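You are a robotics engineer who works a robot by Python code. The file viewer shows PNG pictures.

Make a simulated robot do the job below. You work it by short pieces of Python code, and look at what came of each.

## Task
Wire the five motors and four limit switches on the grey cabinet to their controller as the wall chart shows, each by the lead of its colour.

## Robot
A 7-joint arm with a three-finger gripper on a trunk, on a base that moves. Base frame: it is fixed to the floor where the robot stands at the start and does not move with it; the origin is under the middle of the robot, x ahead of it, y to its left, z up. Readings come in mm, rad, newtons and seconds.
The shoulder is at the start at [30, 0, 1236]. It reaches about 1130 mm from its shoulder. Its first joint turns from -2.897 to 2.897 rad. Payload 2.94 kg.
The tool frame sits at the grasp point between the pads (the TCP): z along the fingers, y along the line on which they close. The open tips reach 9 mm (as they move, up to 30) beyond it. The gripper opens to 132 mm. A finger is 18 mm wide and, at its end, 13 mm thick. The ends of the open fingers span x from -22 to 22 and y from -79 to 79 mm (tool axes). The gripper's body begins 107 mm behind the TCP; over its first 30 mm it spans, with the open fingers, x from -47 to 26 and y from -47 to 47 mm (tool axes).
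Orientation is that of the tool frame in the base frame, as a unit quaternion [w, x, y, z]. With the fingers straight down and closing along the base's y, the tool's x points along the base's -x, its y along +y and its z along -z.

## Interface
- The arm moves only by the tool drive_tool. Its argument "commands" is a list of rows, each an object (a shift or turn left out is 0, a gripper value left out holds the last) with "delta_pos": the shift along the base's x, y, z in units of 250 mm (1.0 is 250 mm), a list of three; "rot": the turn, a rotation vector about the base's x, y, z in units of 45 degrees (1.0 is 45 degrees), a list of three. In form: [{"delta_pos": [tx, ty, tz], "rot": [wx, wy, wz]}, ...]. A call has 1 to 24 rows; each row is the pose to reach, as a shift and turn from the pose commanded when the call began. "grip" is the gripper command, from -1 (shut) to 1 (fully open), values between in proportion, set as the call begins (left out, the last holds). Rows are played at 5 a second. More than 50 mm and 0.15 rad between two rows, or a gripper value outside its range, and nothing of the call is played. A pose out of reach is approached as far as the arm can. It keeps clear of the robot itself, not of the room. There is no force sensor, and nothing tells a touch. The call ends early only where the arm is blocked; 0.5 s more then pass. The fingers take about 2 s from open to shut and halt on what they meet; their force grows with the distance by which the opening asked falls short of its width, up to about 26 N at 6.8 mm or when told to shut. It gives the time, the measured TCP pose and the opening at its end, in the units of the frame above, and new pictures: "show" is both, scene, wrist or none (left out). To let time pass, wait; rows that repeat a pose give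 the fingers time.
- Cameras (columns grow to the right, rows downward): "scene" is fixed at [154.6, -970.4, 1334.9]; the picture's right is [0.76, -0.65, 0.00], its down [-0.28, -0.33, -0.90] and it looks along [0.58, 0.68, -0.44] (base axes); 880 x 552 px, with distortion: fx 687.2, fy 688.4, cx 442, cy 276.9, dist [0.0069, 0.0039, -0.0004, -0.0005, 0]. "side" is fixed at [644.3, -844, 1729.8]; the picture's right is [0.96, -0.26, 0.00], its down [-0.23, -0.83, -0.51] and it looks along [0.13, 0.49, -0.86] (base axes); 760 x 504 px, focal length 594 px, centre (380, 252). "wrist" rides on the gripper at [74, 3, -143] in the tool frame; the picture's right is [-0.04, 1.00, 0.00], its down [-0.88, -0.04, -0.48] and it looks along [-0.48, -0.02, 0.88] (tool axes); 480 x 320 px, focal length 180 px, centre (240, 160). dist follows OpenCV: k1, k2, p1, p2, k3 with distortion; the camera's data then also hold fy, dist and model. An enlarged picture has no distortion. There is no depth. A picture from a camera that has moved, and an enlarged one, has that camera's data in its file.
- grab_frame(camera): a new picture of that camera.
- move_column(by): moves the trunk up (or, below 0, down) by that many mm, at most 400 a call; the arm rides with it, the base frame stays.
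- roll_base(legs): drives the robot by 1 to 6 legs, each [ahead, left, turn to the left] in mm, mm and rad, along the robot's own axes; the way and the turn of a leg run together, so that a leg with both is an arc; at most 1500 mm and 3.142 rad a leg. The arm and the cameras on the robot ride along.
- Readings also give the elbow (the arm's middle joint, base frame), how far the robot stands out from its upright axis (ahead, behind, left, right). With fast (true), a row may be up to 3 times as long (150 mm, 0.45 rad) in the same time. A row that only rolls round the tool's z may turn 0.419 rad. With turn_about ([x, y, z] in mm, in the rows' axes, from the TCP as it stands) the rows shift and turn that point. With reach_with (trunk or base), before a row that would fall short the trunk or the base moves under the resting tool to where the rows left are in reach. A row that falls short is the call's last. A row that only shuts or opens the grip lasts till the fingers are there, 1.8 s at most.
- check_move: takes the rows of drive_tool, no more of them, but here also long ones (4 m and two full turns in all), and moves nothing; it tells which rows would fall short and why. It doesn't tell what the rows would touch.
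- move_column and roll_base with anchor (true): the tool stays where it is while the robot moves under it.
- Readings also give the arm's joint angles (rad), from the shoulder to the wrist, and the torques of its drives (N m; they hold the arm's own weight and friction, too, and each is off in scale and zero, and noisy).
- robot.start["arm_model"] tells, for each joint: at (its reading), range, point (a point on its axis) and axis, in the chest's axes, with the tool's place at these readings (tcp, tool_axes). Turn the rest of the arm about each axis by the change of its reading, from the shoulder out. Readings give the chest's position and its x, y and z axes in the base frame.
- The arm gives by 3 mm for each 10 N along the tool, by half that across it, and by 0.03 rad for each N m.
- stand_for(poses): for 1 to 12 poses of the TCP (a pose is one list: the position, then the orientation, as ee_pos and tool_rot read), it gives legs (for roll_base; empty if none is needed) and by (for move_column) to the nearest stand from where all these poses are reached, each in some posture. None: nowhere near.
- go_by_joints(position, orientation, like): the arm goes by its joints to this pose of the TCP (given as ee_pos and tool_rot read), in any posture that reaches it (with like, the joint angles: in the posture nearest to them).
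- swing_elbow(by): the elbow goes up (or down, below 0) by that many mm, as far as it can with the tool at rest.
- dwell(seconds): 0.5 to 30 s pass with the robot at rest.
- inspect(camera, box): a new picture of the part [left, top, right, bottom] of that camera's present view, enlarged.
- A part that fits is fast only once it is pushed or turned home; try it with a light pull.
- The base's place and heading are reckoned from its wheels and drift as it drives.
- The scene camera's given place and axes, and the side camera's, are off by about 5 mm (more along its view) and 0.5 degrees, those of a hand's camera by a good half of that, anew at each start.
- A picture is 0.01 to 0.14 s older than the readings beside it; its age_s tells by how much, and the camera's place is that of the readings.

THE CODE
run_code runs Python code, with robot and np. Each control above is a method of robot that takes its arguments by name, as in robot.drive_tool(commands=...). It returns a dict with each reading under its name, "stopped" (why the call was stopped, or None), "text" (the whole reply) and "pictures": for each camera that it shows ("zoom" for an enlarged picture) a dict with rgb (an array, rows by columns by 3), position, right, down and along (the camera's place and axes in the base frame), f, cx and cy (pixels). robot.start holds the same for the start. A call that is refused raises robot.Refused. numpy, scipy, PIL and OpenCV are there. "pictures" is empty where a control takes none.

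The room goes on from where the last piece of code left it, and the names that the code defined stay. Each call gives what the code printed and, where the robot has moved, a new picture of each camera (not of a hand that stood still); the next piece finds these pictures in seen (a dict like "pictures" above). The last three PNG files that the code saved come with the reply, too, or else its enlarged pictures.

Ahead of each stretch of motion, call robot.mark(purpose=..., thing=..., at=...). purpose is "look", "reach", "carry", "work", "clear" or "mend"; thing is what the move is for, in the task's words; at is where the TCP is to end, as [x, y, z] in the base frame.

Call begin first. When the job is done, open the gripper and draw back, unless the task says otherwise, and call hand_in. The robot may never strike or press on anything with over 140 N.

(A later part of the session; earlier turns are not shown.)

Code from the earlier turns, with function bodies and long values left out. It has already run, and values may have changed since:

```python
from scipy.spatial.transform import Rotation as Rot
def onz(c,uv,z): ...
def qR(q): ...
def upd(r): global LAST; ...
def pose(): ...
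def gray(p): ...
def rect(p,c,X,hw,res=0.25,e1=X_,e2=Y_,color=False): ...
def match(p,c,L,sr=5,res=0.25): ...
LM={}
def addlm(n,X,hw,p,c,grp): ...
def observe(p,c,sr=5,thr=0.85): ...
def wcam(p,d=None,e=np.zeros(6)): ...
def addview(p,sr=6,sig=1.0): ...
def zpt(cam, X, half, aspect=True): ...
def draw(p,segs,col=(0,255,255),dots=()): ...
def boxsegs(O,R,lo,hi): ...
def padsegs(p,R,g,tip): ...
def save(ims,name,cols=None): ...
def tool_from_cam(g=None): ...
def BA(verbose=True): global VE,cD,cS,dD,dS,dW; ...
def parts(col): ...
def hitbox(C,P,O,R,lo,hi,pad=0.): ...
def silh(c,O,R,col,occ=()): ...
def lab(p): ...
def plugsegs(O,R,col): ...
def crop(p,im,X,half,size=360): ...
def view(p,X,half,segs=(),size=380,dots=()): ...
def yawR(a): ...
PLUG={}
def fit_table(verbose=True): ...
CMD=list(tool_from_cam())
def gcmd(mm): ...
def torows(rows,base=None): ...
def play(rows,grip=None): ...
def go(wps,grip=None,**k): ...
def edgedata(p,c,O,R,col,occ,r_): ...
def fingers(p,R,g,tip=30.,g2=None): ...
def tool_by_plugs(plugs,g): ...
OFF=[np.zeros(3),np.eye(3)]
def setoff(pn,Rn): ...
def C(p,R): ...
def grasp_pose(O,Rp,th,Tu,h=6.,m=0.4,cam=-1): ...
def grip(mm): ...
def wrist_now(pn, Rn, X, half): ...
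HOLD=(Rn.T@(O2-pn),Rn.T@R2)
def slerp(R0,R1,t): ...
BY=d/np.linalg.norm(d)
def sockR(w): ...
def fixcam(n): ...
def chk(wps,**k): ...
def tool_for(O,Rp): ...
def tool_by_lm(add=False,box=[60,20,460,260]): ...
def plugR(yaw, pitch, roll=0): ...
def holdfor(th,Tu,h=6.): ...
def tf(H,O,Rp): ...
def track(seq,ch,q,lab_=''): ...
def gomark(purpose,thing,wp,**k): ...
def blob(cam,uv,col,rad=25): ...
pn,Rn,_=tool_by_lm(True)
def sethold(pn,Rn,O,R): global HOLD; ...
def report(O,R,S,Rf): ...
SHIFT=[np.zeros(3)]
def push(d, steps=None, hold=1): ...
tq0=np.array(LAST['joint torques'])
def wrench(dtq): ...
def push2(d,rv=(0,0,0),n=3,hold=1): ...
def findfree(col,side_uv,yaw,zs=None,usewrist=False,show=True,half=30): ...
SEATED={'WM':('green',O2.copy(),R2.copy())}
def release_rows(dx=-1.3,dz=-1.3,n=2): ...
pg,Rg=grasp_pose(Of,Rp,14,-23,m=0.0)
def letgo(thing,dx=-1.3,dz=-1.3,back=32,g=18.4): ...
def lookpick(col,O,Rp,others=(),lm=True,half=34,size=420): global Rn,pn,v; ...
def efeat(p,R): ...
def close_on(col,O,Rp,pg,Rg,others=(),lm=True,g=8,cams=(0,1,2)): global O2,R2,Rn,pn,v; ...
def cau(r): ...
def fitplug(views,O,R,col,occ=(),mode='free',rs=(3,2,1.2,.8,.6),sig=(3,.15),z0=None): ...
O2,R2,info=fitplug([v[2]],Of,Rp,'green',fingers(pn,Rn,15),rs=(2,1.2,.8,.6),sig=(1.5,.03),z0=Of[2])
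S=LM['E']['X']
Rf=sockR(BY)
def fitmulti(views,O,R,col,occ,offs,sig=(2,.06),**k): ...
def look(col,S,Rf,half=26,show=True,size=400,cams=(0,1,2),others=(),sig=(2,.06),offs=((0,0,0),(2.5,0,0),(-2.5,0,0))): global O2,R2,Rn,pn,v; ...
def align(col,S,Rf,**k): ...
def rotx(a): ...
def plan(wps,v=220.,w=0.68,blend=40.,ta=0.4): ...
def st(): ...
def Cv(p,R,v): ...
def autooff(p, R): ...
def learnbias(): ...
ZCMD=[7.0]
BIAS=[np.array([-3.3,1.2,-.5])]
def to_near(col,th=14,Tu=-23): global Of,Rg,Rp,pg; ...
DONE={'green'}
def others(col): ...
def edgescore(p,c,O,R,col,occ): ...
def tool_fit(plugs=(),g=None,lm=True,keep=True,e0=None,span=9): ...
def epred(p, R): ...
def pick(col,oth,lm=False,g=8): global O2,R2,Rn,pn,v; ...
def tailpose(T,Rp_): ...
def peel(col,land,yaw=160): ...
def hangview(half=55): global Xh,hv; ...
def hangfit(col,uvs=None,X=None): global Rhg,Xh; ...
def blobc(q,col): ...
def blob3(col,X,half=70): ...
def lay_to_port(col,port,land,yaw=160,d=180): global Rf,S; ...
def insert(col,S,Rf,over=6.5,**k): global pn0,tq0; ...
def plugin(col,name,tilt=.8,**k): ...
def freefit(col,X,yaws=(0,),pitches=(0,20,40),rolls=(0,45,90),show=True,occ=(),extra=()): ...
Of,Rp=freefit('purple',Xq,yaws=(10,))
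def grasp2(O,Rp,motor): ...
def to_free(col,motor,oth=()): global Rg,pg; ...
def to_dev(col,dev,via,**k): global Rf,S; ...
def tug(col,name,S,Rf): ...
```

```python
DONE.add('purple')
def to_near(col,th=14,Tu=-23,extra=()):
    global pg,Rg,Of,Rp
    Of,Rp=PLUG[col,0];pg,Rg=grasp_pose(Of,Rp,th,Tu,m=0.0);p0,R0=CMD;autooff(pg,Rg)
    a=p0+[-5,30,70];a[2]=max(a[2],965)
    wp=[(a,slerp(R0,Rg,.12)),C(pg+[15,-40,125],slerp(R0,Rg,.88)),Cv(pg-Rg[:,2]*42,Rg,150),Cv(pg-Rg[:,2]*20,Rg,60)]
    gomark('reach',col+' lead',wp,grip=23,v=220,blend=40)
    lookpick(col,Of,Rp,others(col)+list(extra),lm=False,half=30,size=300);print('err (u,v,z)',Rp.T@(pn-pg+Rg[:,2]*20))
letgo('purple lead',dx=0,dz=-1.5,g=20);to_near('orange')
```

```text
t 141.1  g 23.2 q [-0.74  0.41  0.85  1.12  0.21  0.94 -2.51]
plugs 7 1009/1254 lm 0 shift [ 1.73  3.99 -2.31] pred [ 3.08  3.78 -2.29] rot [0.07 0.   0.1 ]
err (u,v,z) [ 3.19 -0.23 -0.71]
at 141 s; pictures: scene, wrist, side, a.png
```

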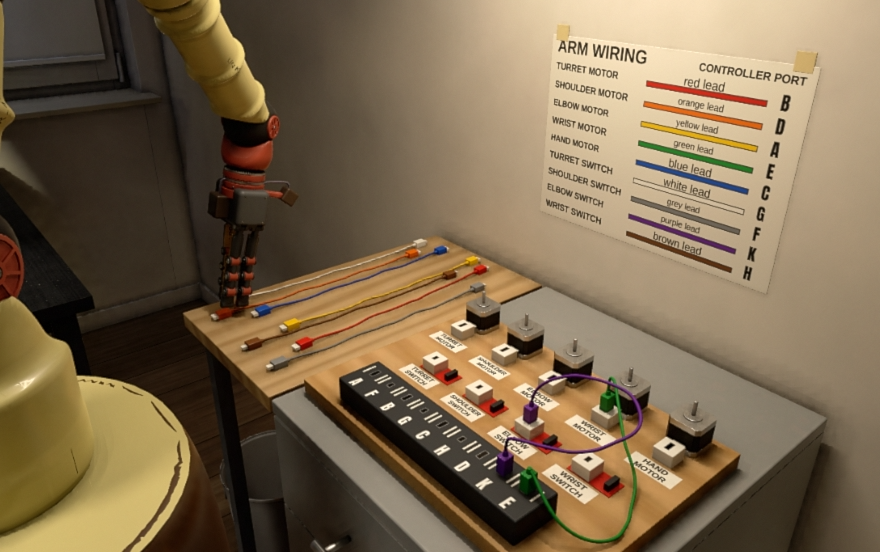

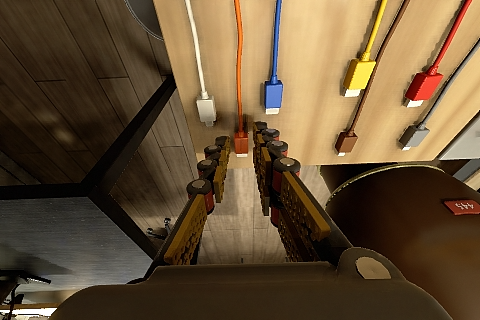

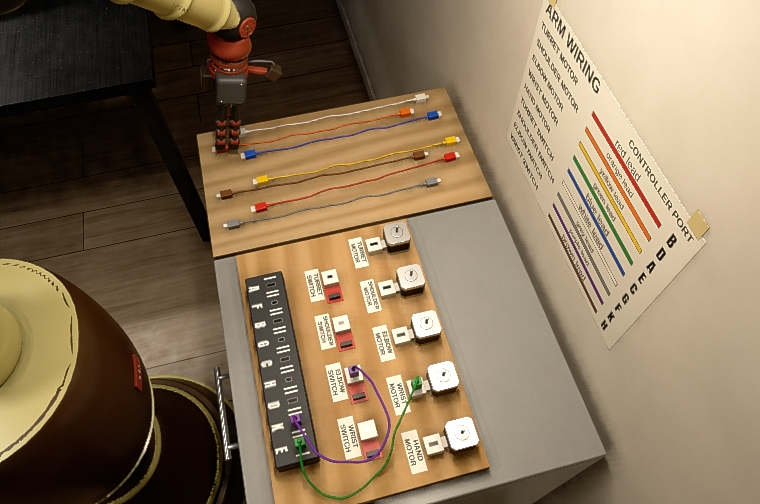

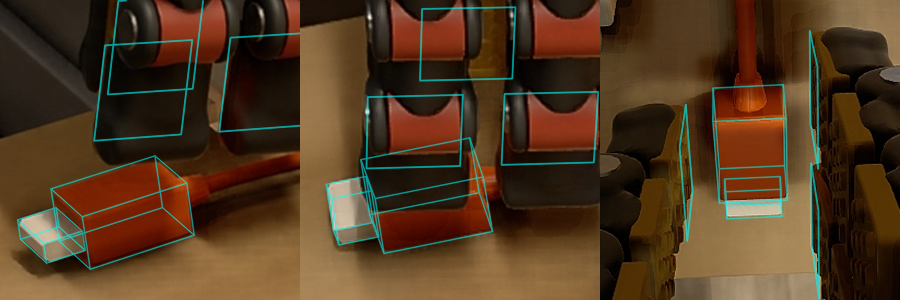

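```python
def hangnow(col):
    p,R=tool_from_cam();t0=p+R@HOLD[0]-29*(R@HOLD[1])[:,0]
    hangfit(col,X=blob3(col,t0+[30,-5,-355],75));print('offset from held tail',Xh-t0)
if pick('orange',others('orange')): peel('orange',(962,-425),yaw=165)
```

```text
off [-3.24  5.32 -3.41] [-0.38  0.35 -0.12]
t 142.1  g 23.2 q [-0.74  0.43  0.87  1.12  0.22  0.9  -2.53]
plugs 7 979/1224 lm 0 shift [ 3.39  2.96 -2.5 ] pred [ 1.73  3.99 -2.31] rot [-0.05  0.08  0.08]
err (u,v,z) [-2.24  1.21  1.63]
off [-1.02  4.08 -1.78] [-0.13  0.11 -0.21]
width 14.6
plugs 6 813/1066 lm 0 shift [ 1.41  2.05 -2.12] pred [ 3.39  2.96 -2.5 ] rot [-0.13  0.05  0.08]
plug moved [0.04 0.6  0.01] [ 0.34  0.56 -0.85] {'inl': [95], 'n': [95]}
tip in plug frame [-22.56  -0.11  -0.16]
off [-1.37  3.4  -1.07] [-0.44  0.4  -0.3 ]
t 148.5  g 14.6 q [-0.63  0.66  0.28  0.58 -0.39  1.27 -2.26]
t 152.3  g 15.2 q [-0.04  0.22  0.48  1.04 -0.18  0.9  -2.78]
at 152 s; pictures: scene, wrist, side, a.png
```

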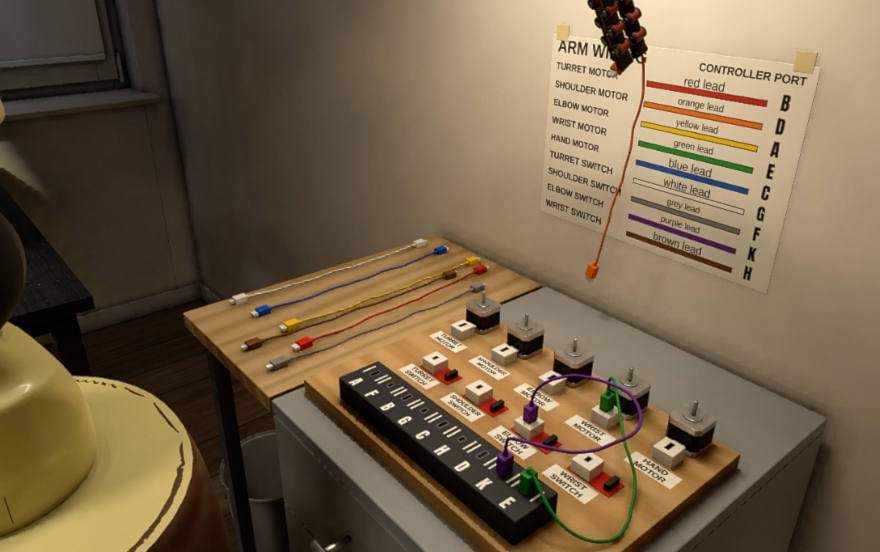

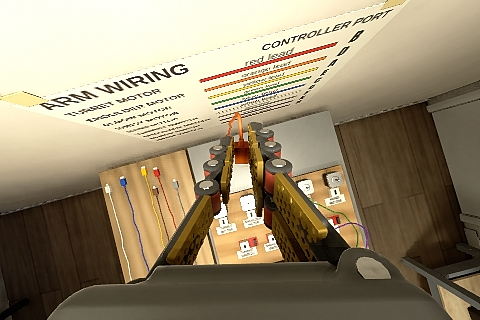

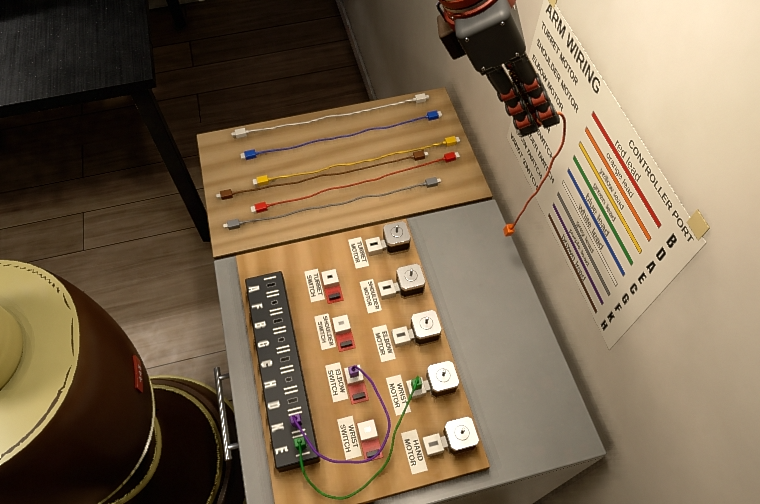

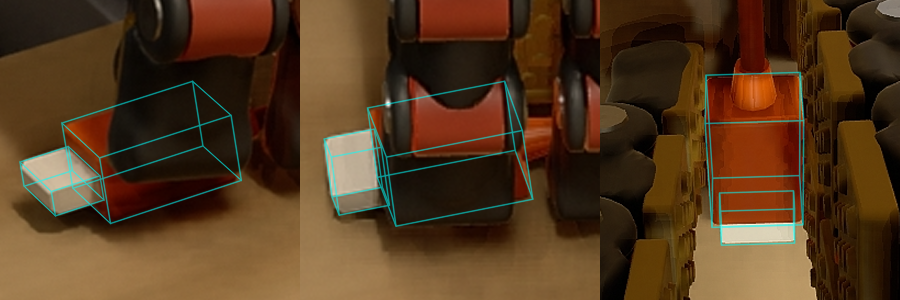

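```python
hangnow('orange')
```

```text
blob [1002.5  -423.24  857.41] 0.2
score 0.82 front [1003.96 -421.36  845.34] u [-0.04  0.04 -1.  ] flat-face azimuth [(0.82, 169), (0.82, 169), (0.82, 169), (0.82, 169), (0.54, 56)]
offset from held tail [  44.43    3.91 -360.58]
at 156 s; pictures: a.png
```

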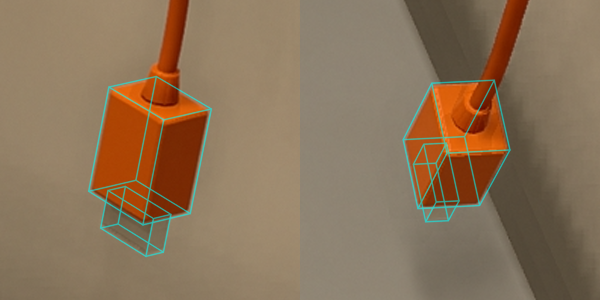

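```python
lay_to_port('orange','D',(1000,-425),yaw=165,d=183)
```

```text
t 163.1  g 15.2 q [-0.32  0.11  1.4   1.23 -1.15  1.46 -0.39]
plugs 0 0/0 lm 7 shift [-0.37  4.29 -2.79] pred [-0.57  3.23 -2.97] rot [-0.01  0.05  0.01]
in-hand change [ 0.21 -0.26  1.  ] [-1.09 -3.98  0.08] {'inl': [125, 95, 111], 'n': [132, 106, 145]} tip [-22.79   0.19   0.42]
nose tip off [ 0.12  1.06 16.14] front face [ 0.14  0.48 24.12] rot [4.16 0.13 1.11]
at 163 s; pictures: scene, wrist, side, a.png
```

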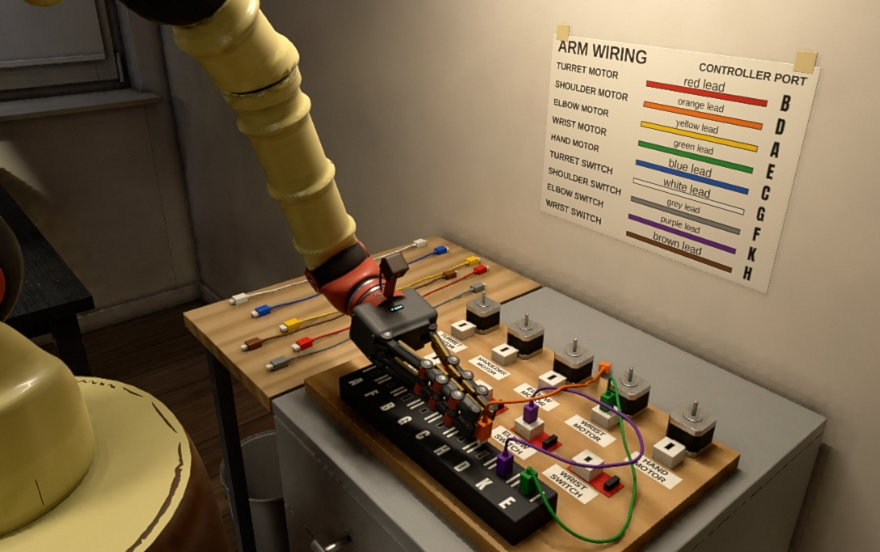

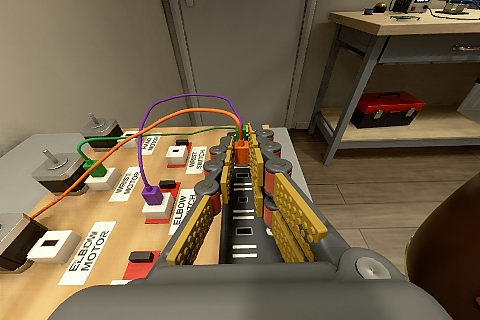

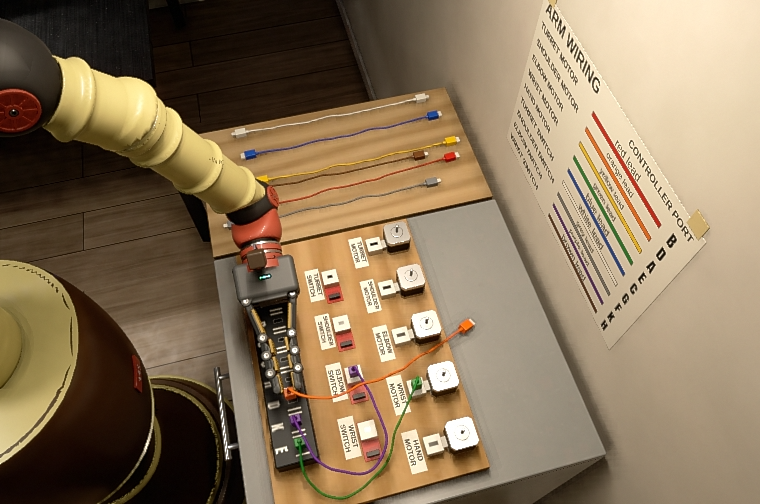

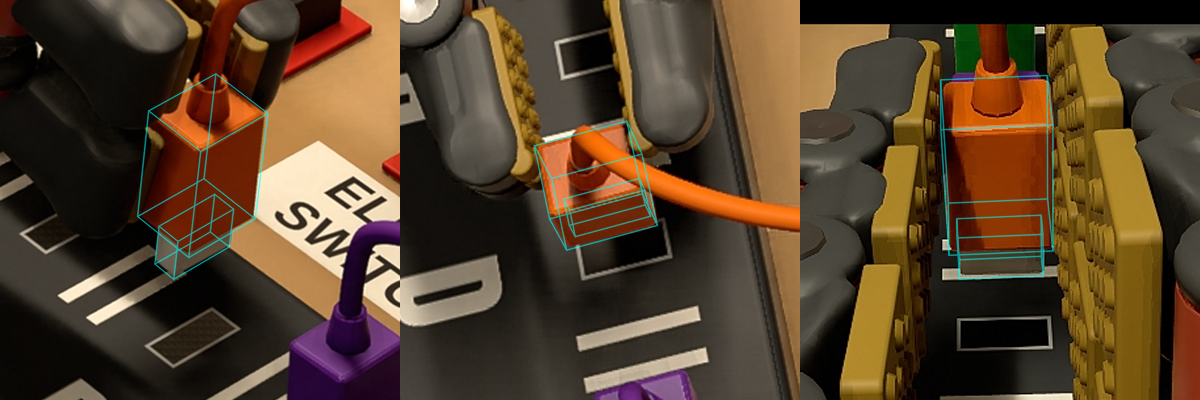

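```python
ok=plugin('orange','D',tilt=2.0);print(ok,'body low edge',(pn+Rn@[-47,0,-107]-S)[2])
Xq=blob3('orange',onz(fixcam('side'),(467,325),785),22);Of,Rp=freefit('orange',Xq,yaws=(20,),pitches=(0,20))
```

```text
off [-3.81  3.9  -3.2 ] [0.18 0.14 0.03]
t 164.5  g 15.2 q [-0.32  0.19  1.4   1.17 -1.15  1.49 -0.35]
plugs 0 0/0 lm 10 shift [ 0.67  3.72 -3.8 ] pred [-0.41  3.95 -2.89] rot [ 0.    0.12 -0.21]
in-hand change [-0.04  0.17 -0.26] [ 1.79  0.35 -0.24] {'inl': [131, 97, 141], 'n': [133, 109, 146]} tip [-22.76  -0.05   0.54]
nose tip off [ 0.97 -1.37  2.73] front face [ 0.91 -1.59 10.73] rot [-0.42 -0.32 -2.07]
plugs 0 0/0 lm 8 shift [ 0.1   4.79 -3.52] pred [-0.4   3.88 -2.93] rot [ 0.07  0.04 -0.12]
in-hand change [ 0.13 -0.02 -0.14] [-0.07  0.68  0.04] {'inl': [98, 103, 114], 'n': [104, 110, 123]} tip [-22.9   -0.02   0.41]
nose tip off [-0.57 -0.2  -1.68] front face [-0.65 -0.29  6.32] rot [ 0.61 -0.52 -1.89]
force [ 1.81 -2.71  5.58]
plugs 0 0/0 lm 9 shift [ 0.4   2.74 -2.49] pred [-0.02  4.56 -3.4 ] rot [-0.01  0.07 -0.14]
in-hand change [-0.13 -0.14 -0.25] [-0.35  0.94 -0.33] {'inl': [90, 99, 102], 'n': [90, 109, 110]} tip [-22.64  -0.04   0.42]
nose tip off [-0.13 -0.12 -8.04] front face [-0.27 -0.17 -0.04] rot [ 0.36 -1.03 -1.4 ]
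force [ 1.7  -0.8  16.35] hand moved [ -1.64   1.83 -11.03]
plugs 0 0/0 lm 9 shift [-0.29  3.77 -4.41] pred [-0.04  4.53 -3.36] rot [ 0.01  0.15 -0.15]
in-hand change [-0.19 -0.17 -0.23] [-0.42  1.03 -0.32] {'inl': [89, 103, 105], 'n': [89, 109, 110]} tip [-22.58  -0.01   0.36]
nose tip off [-0.21 -0.09 -7.23] front face [-0.31 -0.25  0.77] rot [ 1.13 -0.73 -1.14]
pull [ 4.25 -1.89 -9.25]
False body low edge 9.425155483459548
blob [ 891.81 -493.95  780.95] 0.3
0.96 [ 900.41 -489.94  780.23] [23.98  1.38 -0.78] {'inl': [162, 178], 'n': [165, 191]}
0.96 [ 900.41 -489.94  780.24] [23.96  1.36 -0.75] {'inl': [162, 178], 'n': [165, 191]}
0.57 [ 899.78 -488.78  779.03] [23.46  0.97 89.61] {'inl': [85, 114], 'n': [163, 188]}
lowest corner 774.2
at 167 s; pictures: scene, wrist, side, a.png, b.png
```

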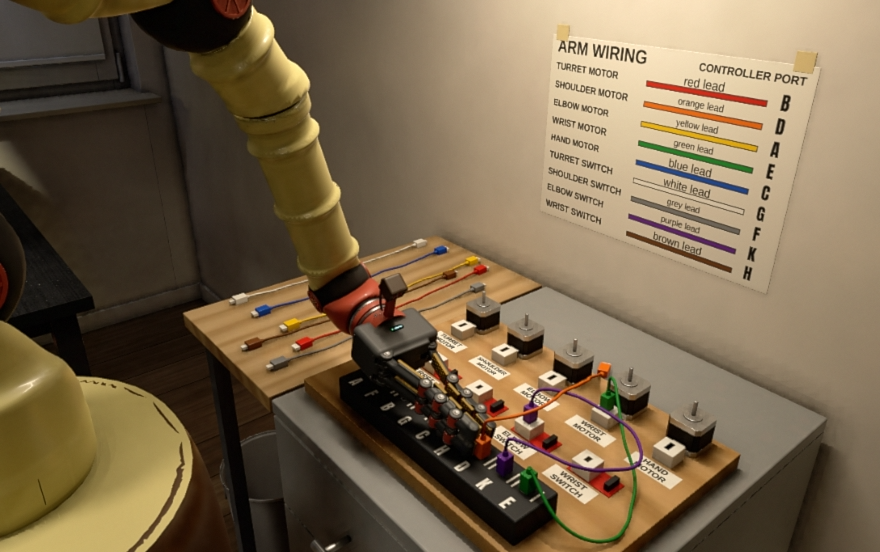

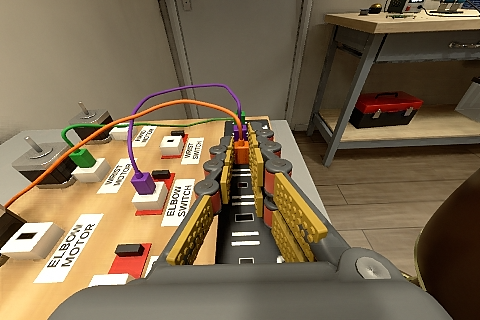

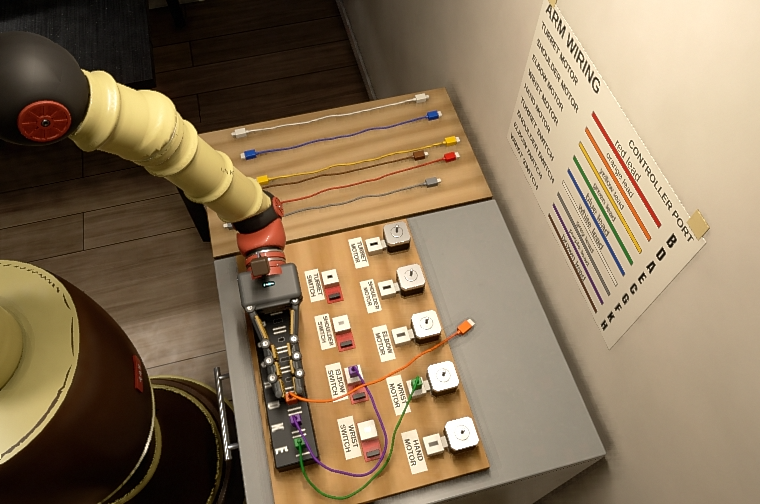

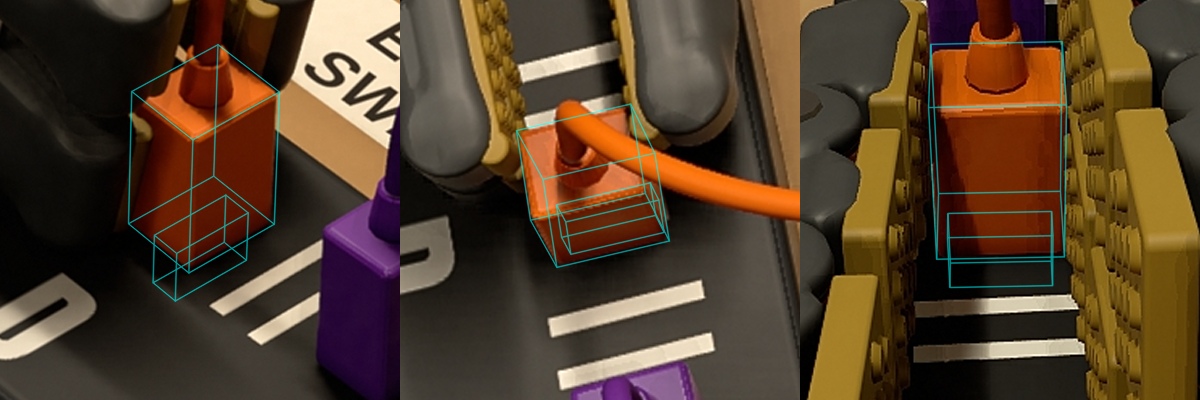

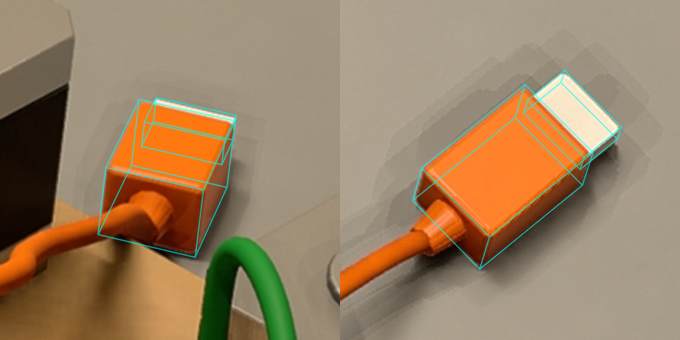

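```python
robot.mark(purpose='mend',thing='orange lead',at=[float(a) for a in pn-[0,0,1]])
push2([0,0,-(ZCMD[0]+3.3)],(0.5,0,0),n=3,hold=1);ZCMD[0]+=.3
look('orange',S,Rf,offs=[(0,0,0)],show=False);print('force',wrench(np.array(LAST['joint torques'])-tq0))
def tug(col,name,S,Rf,extra=0.6):
    sag=ZCMD[0];p0,R0=CMD;robot.mark(purpose='work',thing=col+' lead',at=[float(a) for a in pn])
    R1=rotx(-.8)@R0;piv=p0+R0@HOLD[0];p1=piv+rotx(-.8)@(p0-piv)
    play([(p1+[0,0,(sag+extra)*.6],R1),(p1+[0,0,sag+extra],R1)])
    look(col,S,Rf,offs=[(0,0,0)],show=False);print('pull',wrench(np.array(LAST['joint torques'])-tq0))
    ok=(O2-S)[2]<.3
    if ok: SEATED[name]=(col,O2.copy(),R2.copy())
    return ok
ok=tug('orange','D',S,Rf,0.);print(ok)
```

```text
plugs 0 0/0 lm 9 shift [-0.52  3.76 -2.33] pred [-0.01  4.57 -3.4 ] rot [-0.    0.07 -0.14]
in-hand change [-0.23 -0.15 -0.38] [-0.31  1.39 -0.34] {'inl': [90, 100, 102], 'n': [90, 110, 110]} tip [-22.55  -0.03   0.38]
nose tip off [-0.22 -0.18 -8.08] front face [-0.35 -0.11 -0.08] rot [-0.54 -0.95 -1.65]
force [ 1.04 -1.05 18.92]
plugs 0 0/0 lm 9 shift [-0.63  4.46 -2.6 ] pred [-0.02  4.56 -3.4 ] rot [-0.05  0.06 -0.15]
in-hand change [-0.23 -0.15 -0.44] [-0.23  1.65 -0.35] {'inl': [90, 102, 101], 'n': [90, 111, 108]} tip [-22.55  -0.04   0.33]
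nose tip off [-0.24 -0.17 -8.03] front face [-0.34 -0.09 -0.03] rot [-0.51 -0.72 -1.72]
pull [ 1.77 -2.35  1.66]
True
at 169 s; pictures: scene, wrist, side, 1394_zoom.png, 1395_zoom.png, 1397_zoom.png
```

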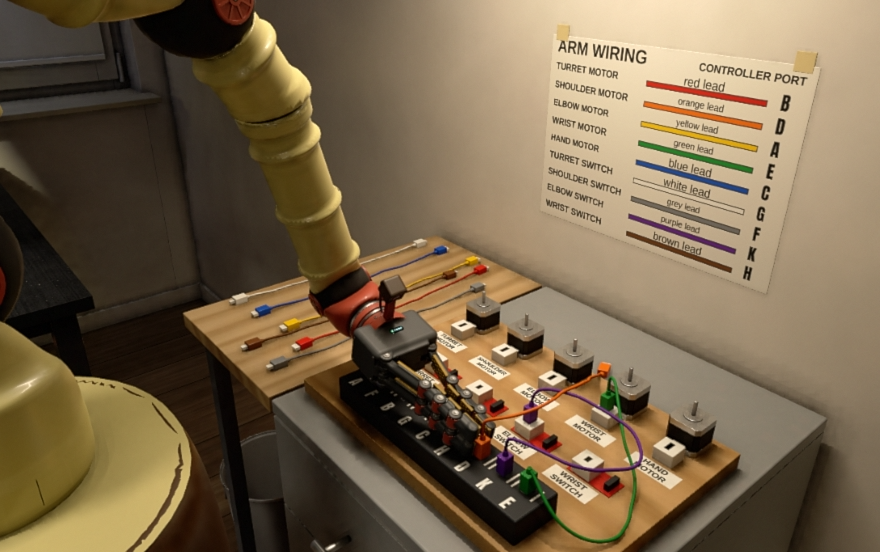

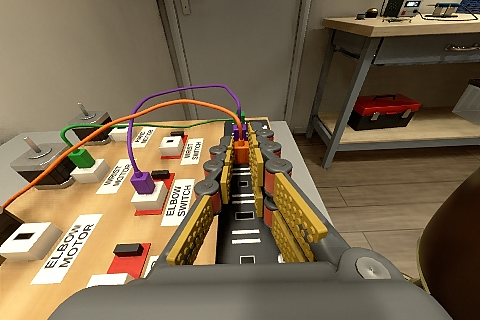

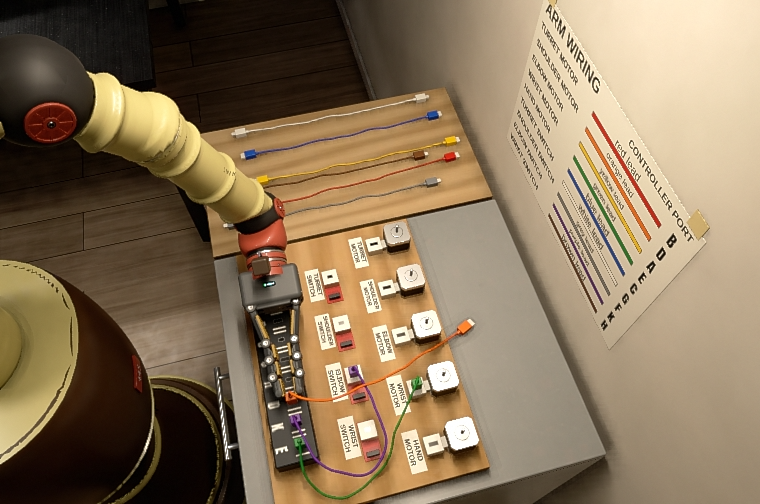

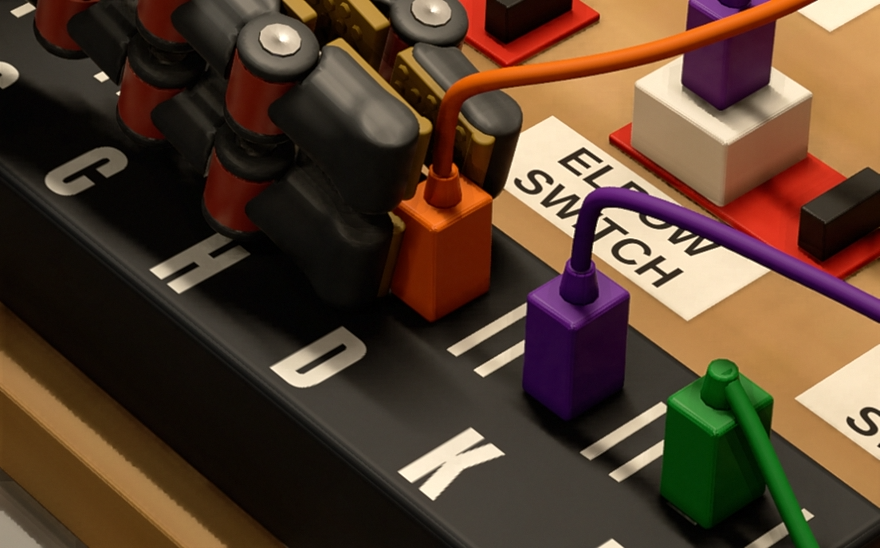

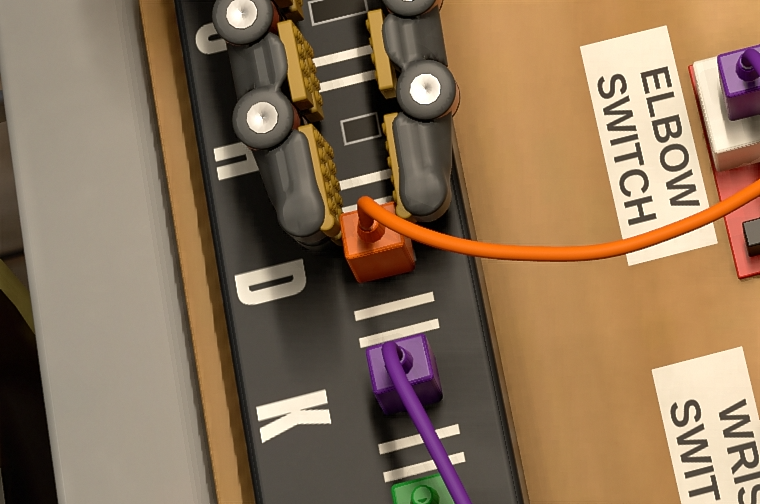

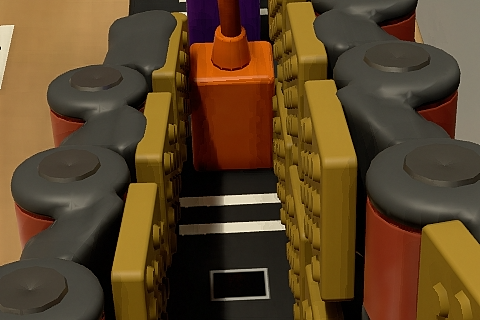

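```python
def to_pose(col,oth=(),g=24,hover=24,lm=False):
    p0,R0=CMD;OFF[0]=BIAS[0]+[0,-1,0]+epred(pg,Rg);OFF[1]=np.eye(3)
    a=p0+[20,15,85];b=pg-Rg[:,2]*130;b[2]=max(b[2],965)
    wp=[(a,slerp(R0,Rg,.15)),C(b,slerp(R0,Rg,.92)),Cv(pg-Rg[:,2]*(hover+25),Rg,130),Cv(pg-Rg[:,2]*hover,Rg,60)]
    gomark('reach',col+' lead',wp,grip=g,v=200,blend=35)
    lookpick(col,Of,Rp,oth,lm=lm,half=34,size=340);print('err (u,v,w)',Rp.T@(pn-pg+Rg[:,2]*hover))
letgo('orange lead',dx=0,dz=0,g=20)
pg,Rg=grasp_pose(Of,Rp,4,-10,m=2.0);to_pose('orange',g=23)
```

```text
t 176.9  g 22.8 q [ 0.13  0.53  0.94  0.7   0.05  0.91 -0.57]
plugs 1 186/186 lm 0 shift [ 1.   -0.77 -3.43] pred [ 1.    1.36 -2.37] rot [-0.03  0.02  0.  ]
err (u,v,w) [-0.55 -0.3   2.99]
at 177 s; pictures: scene, wrist, side, a.png
```

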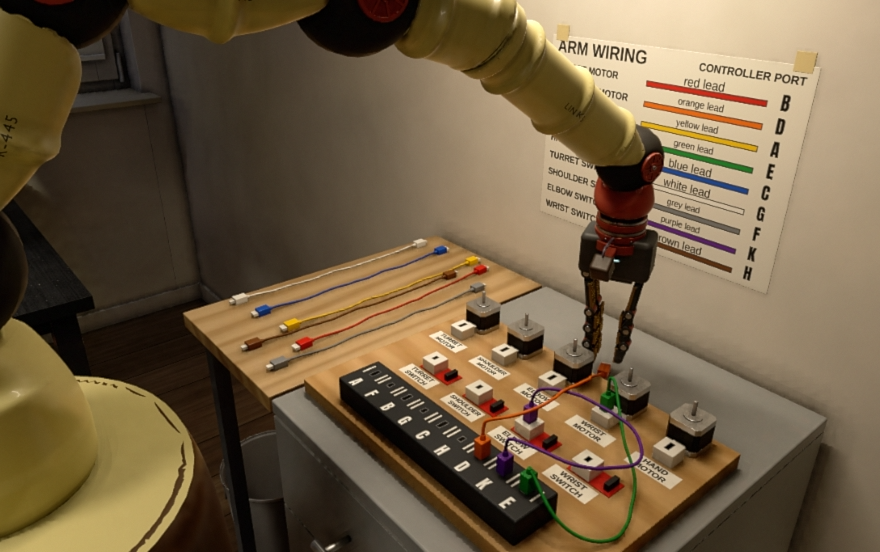

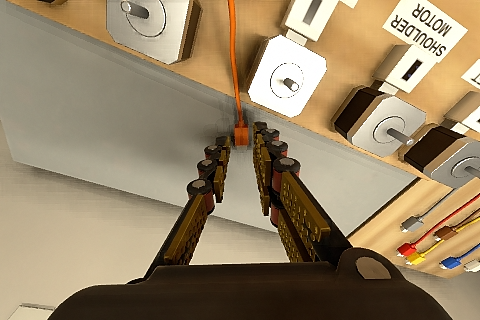

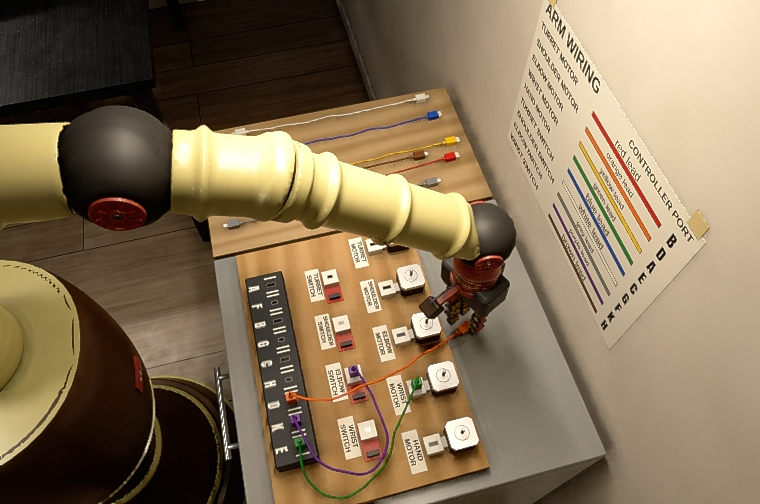

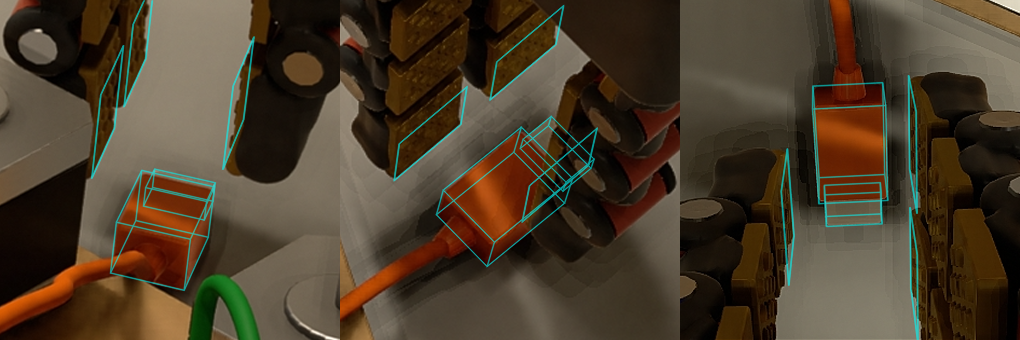

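```python
setoff(pn,Rn)
gomark('reach','orange lead',[C(pg-Rg[:,2]*11,Rg),C(pg,Rg)],v=40,blend=2);print(grip(10))
Hs=(Rg.T@(Of-pg),Rg.T@Rp);On,Rn_=np.array([922,-515,Of[2]]),plugR(10,0)
p1,R1=tf(Hs,On,Rn_)
gomark('carry','orange lead',[C(pg+[1,-1,3],Rg),C(p1+[0,0,3],R1),C(p1+[0,0,.3],R1)],v=40,blend=3)
print(grip(24))
Of,Rp=On,Rn_;pg,Rg=grasp2(Of,Rp,True)
gomark('reach','orange lead',[C(*( (p1+pg)/2+[0,0,9],slerp(R1,Rg,.5))),C(pg-Rg[:,2]*12,Rg)],v=60,w=.5,blend=8)
pn,Rn=tool_fit([],lm=True,e0=SHIFT[0])
T=Of-11*Rp[:,0];v=[zpt('scene',T,35),zpt('side',T,35),wrist_now(pn,Rn,T,30)]
O2,R2,info=fitmulti([v[0],v[2]],Of,Rp,'orange',fingers(pn,Rn,24),[(0,0,0),(-3,0,0),(3,0,0),(0,2,0),(0,-2,0)],sig=(3,.1),z0=Of[2]);print(O2,Rot.from_matrix(R2).as_euler('ZYX',degrees=True),info)
save([view(q,T,28,plugsegs(O2,R2,'orange')+padsegs(pn,Rn,24,30),340) for q in v],'a')
```

```text
off [-2.62  1.13  0.12] [ 0.   -0.02 -0.05]
t 178.4  g 22.8 q [ 0.13  0.58  0.94  0.68  0.05  0.88 -0.57]
15.2
t 181.0  g 15.2 q [ 0.16  0.63  0.9   0.64  0.06  0.87 -0.37]
23.4
pitch 0 theta 32 T -11.4 5.9
t 183.9  g 23.4 q [ 0.22  0.2   1.38  0.76  0.65  0.34 -0.97]
plugs 0 0/0 lm 0 shift [ 1.   -0.77 -3.43] pred [ 1.   -0.77 -3.43] rot [0. 0. 0.]
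[ 919.62 -518.36  780.24] [12.94  1.73  0.12] {'inl': [2, 160], 'n': [96, 167]}
at 184 s; pictures: scene, wrist, side, a.png
```

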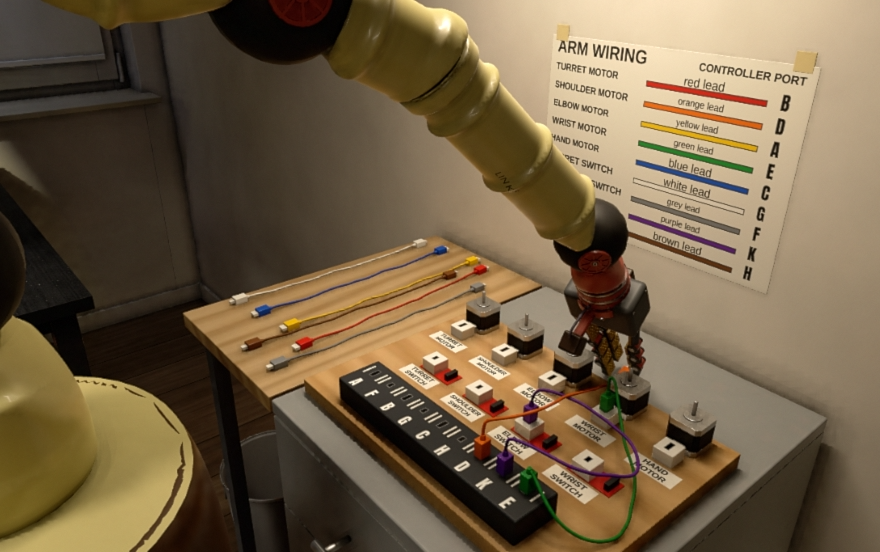

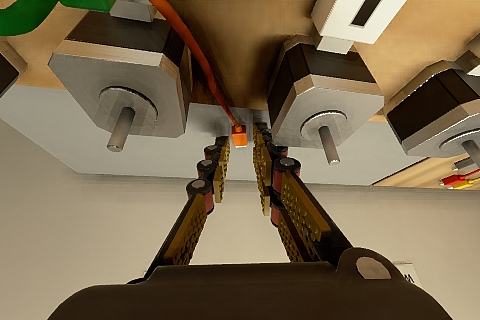

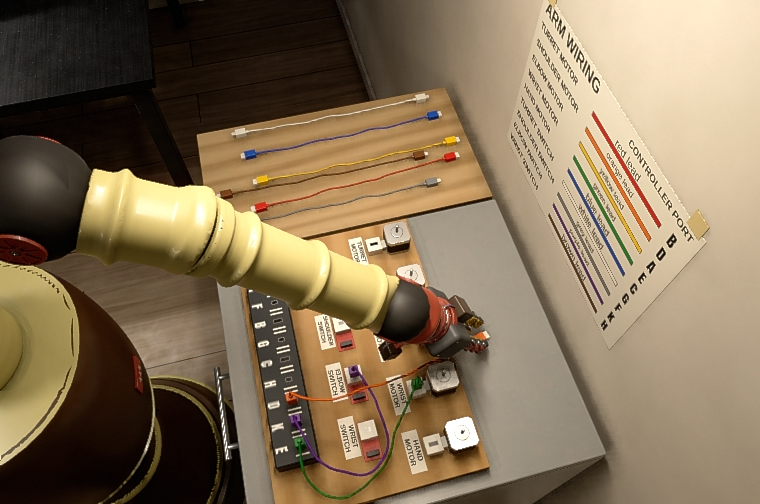

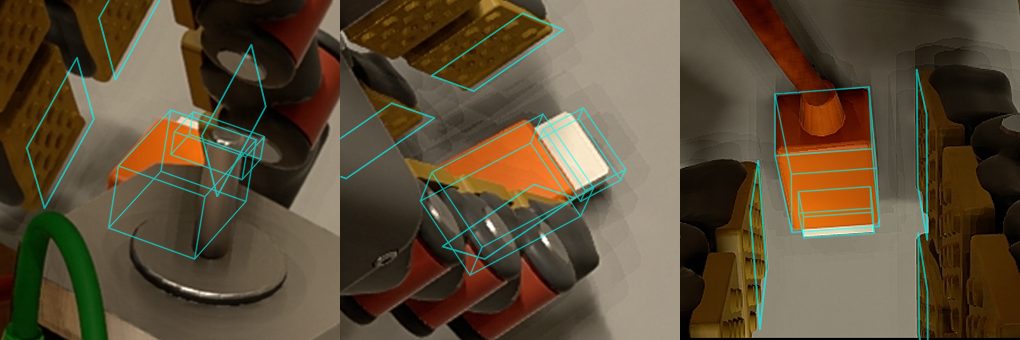

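```python
Of,Rp,info=fitmulti([v[1]],O2,R2,'orange',fingers(pn+[-1,2,0],Rn,24),[(0,0,0),(-2,0,0),(0,2,0),(-2,2,0),(0,3.5,0)],sig=(3,.1),z0=780.3,mode='flat');print(Of,Rot.from_matrix(Rp).as_euler('ZYX',degrees=True),info)
Rp=plugR(Rot.from_matrix(R2).as_euler('ZYX',degrees=True)[0],0)
pg,Rg=grasp2(Of,Rp,True);pg=pg-[0,0,.4]
pn,Rn=tool_fit([('orange',Of,Rp)],lm=False,span=4);print('err',Rp.T@(pn-pg+Rg[:,2]*12))
print(pick('orange',[]))
```

```text
[ 917.21 -517.94  780.3 ] [13.23  1.7   0.11] {'inl': [85], 'n': [93]}
pitch 0 theta 32 T -11.4 5.9
plugs 1 165/170 lm 0 shift [-1.3  -0.32 -3.42] pred [ 1.31  0.92 -2.54] rot [-0.01  0.03 -0.  ]
err [ 3.24  2.6  -2.62]
off [-4.49 -0.25 -2.88] [-0.02  0.26 -0.05]
t 185.1  g 23.2 q [ 0.24  0.22  1.41  0.7   0.7   0.38 -1.06]
plugs 1 165/169 lm 0 shift [ 0.47  0.16 -3.37] pred [-1.3  -0.32 -3.42] rot [ 0.01 -0.02 -0.01]
err (u,v,z) [0.77 0.95 1.12]
off [-3.95  0.86 -1.76] [ 0.07 -0.12 -0.21]
width 14.7
plugs 0 0/0 lm 0 shift [ 0.47  0.16 -3.37] pred [ 0.47  0.16 -3.37] rot [0. 0. 0.]
plug moved [-1.5   0.86 -0.01] [-0.2   1.5  -0.16] {'inl': [83], 'n': [87]}
tip in plug frame [-9.14  0.07  5.06]
off [-3.3   1.98 -1.97] [ 0.09 -0.14 -0.13]
True
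at 187 s; pictures: scene, wrist, side, a.png
```

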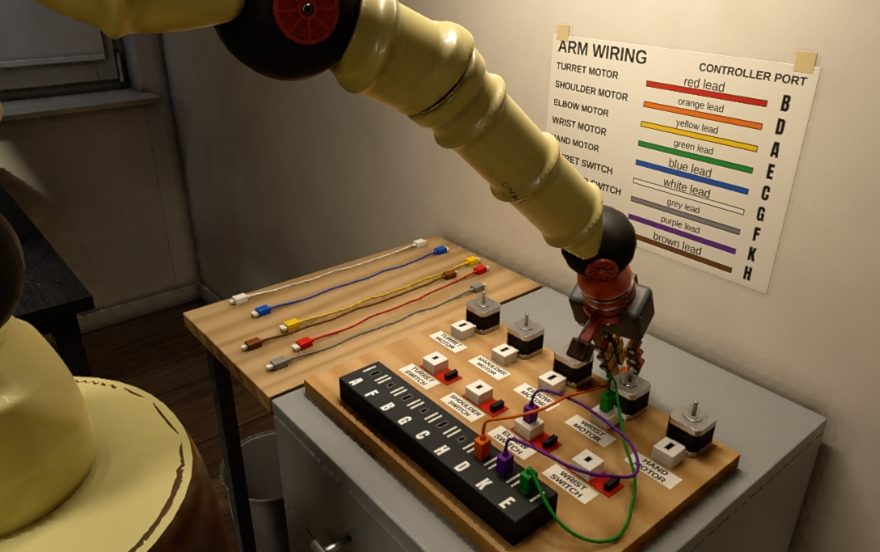

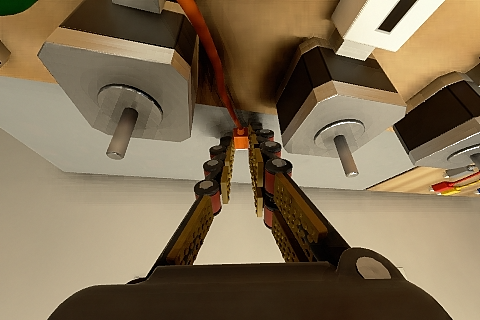

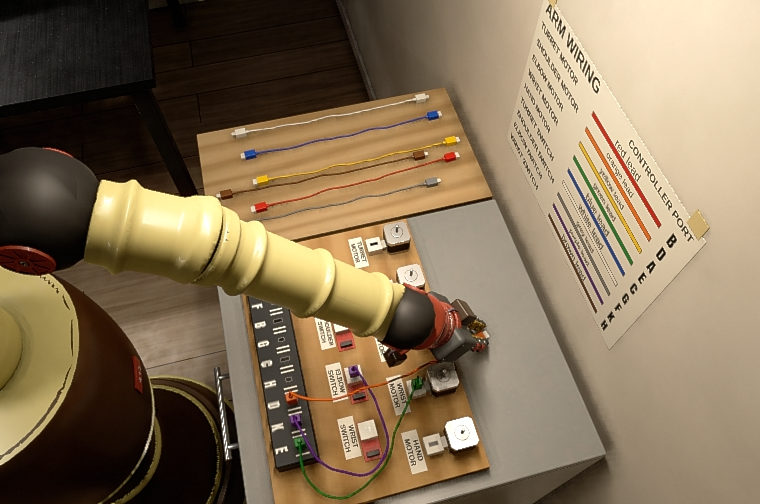

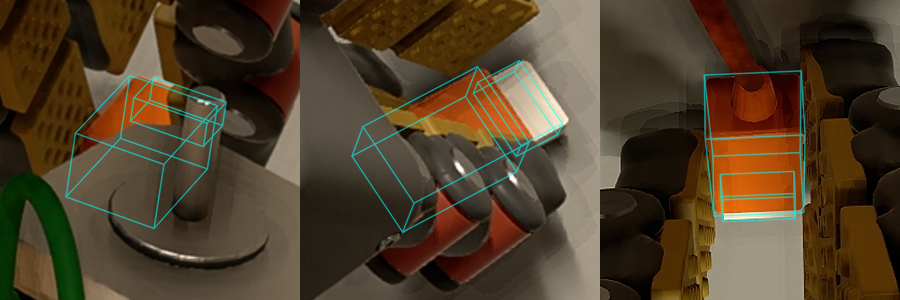

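```python
to_dev('orange','SM',[((872,-505,915),.05),((810,-450,965),.55)],offs=((0,0,0),(2,0,-1),(-2,0,1)))
```

```text
t 193.1  g 14.7 q [-0.4   0.56  0.96  0.83 -0.87  1.42 -0.7 ]
plugs 0 0/0 lm 20 shift [ 1.86  2.78 -1.7 ] pred [ 0.68  2.01 -2.11] rot [-0.02  0.26 -0.09]
in-hand change [ 2.07  0.05 -1.19] [-0.02 -1.2   0.64] {'inl': [158, 108, 96], 'n': [159, 116, 96]} tip [-11.08   0.14   6.49]
nose tip off [-2.17 -0.57 20.39] front face [-2.08 -0.79 28.39] rot [ 1.56  0.61 -0.23]
at 193 s; pictures: scene, wrist, side, a.png
```

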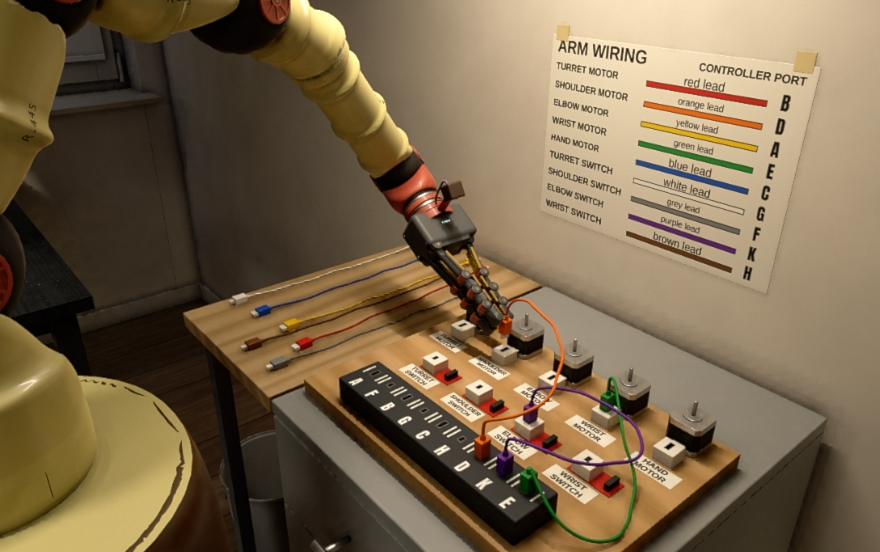

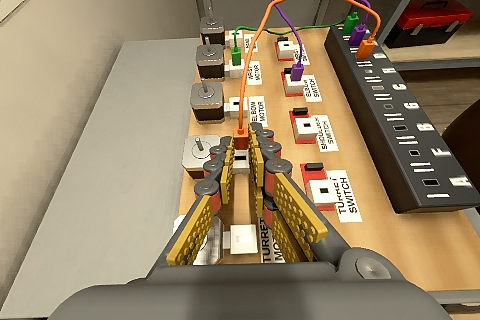

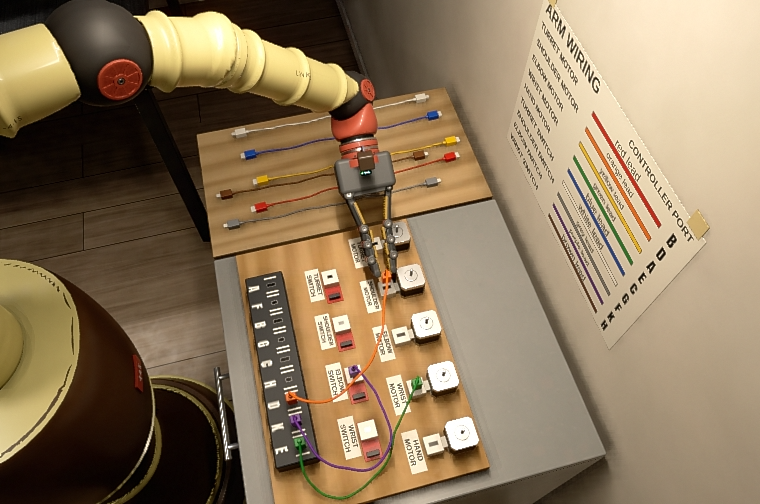

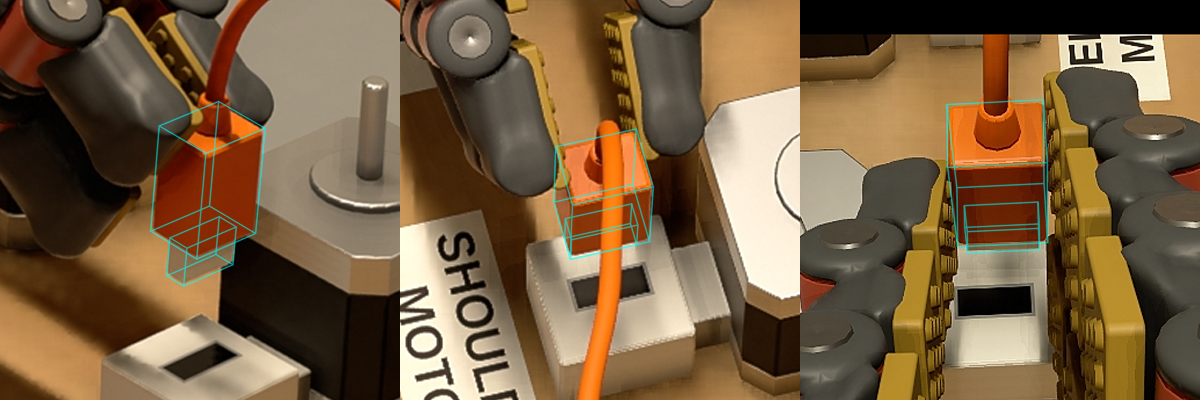

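```python
def align(col,S,Rf,dx=0.,**k):
    sethold(pn,Rn,O2,R2);setoff(pn,Rn);h=(O2-S)[2]
    gomark('carry',col+' lead',[C(*tool_for(S+[dx,0,max(10.5,10.5+(h-10.5)*.3)],Rf)),C(*tool_for(S+[dx*.3,0,10.5],Rf))],v=25,blend=2)
    look(col,S,Rf,offs=[(0,0,0)],**k)
def plugin(col,name,tilt=.8,**k):
    align(col,S,rotx(tilt)@Rf,dx=-1.5 if name[-1]=='M' else 0,show=False,**k)
    e=O2+8*R2[:,0]-S
    if np.abs(e[:2]).max()>2.5 or not 1<e[2]<5: look(col,S,Rf,**k);print('CHECK');return False
    return insert(col,S,Rf,**k) and tug(col,name,S,Rf,1.0)
print(plugin('orange','SM',tilt=1.2))
```

```text
off [-1.99  3.46 -1.98] [ 0.34  0.   -0.25]
t 194.6  g 14.7 q [-0.41  0.6   0.96  0.81 -0.88  1.41 -0.68]
plugs 0 0/0 lm 20 shift [ 1.5   3.38 -1.4 ] pred [ 1.85  2.78 -1.71] rot [ 0.03  0.33 -0.03]
in-hand change [-0.03  0.05 -0.01] [ 0.5  -0.36 -0.01] {'inl': [155, 107, 93], 'n': [159, 116, 93]} tip [-11.01   0.15   6.56]
nose tip off [-1.2   0.3   2.65] front face [-1.18  0.12 10.65] rot [ 0.11  0.12 -0.29]
plugs 0 0/0 lm 20 shift [ 1.48  2.96 -1.16] pred [ 1.56  3.27 -1.46] rot [ 0.09  0.22 -0.17]
in-hand change [-0.14 -0.02  0.05] [-0.05 -0.3   0.03] {'inl': [157, 108, 94], 'n': [158, 115, 94]} tip [-10.83   0.17   6.57]
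nose tip off [ 0.47 -0.01 -0.06] front face [ 0.45 -0.22  7.94] rot [ 1.5  -0.15 -0.28]
force [-1.53 -1.24  5.6 ]
plugs 0 0/0 lm 20 shift [ 1.48  2.96 -1.16] pred [ 1.56  3.27 -1.46] rot [ 0.09  0.22 -0.17]
in-hand change [-0.13 -0.02  0.05] [-0.05 -0.3   0.02] {'inl': [157, 108, 94], 'n': [158, 115, 94]} tip [-10.85   0.17   6.57]
nose tip off [ 0.47 -0.01 -0.07] front face [ 0.45 -0.22  7.93] rot [ 1.5  -0.16 -0.27]
NOT ENTERED
False
at 196 s; pictures: scene, wrist, side, a.png
```

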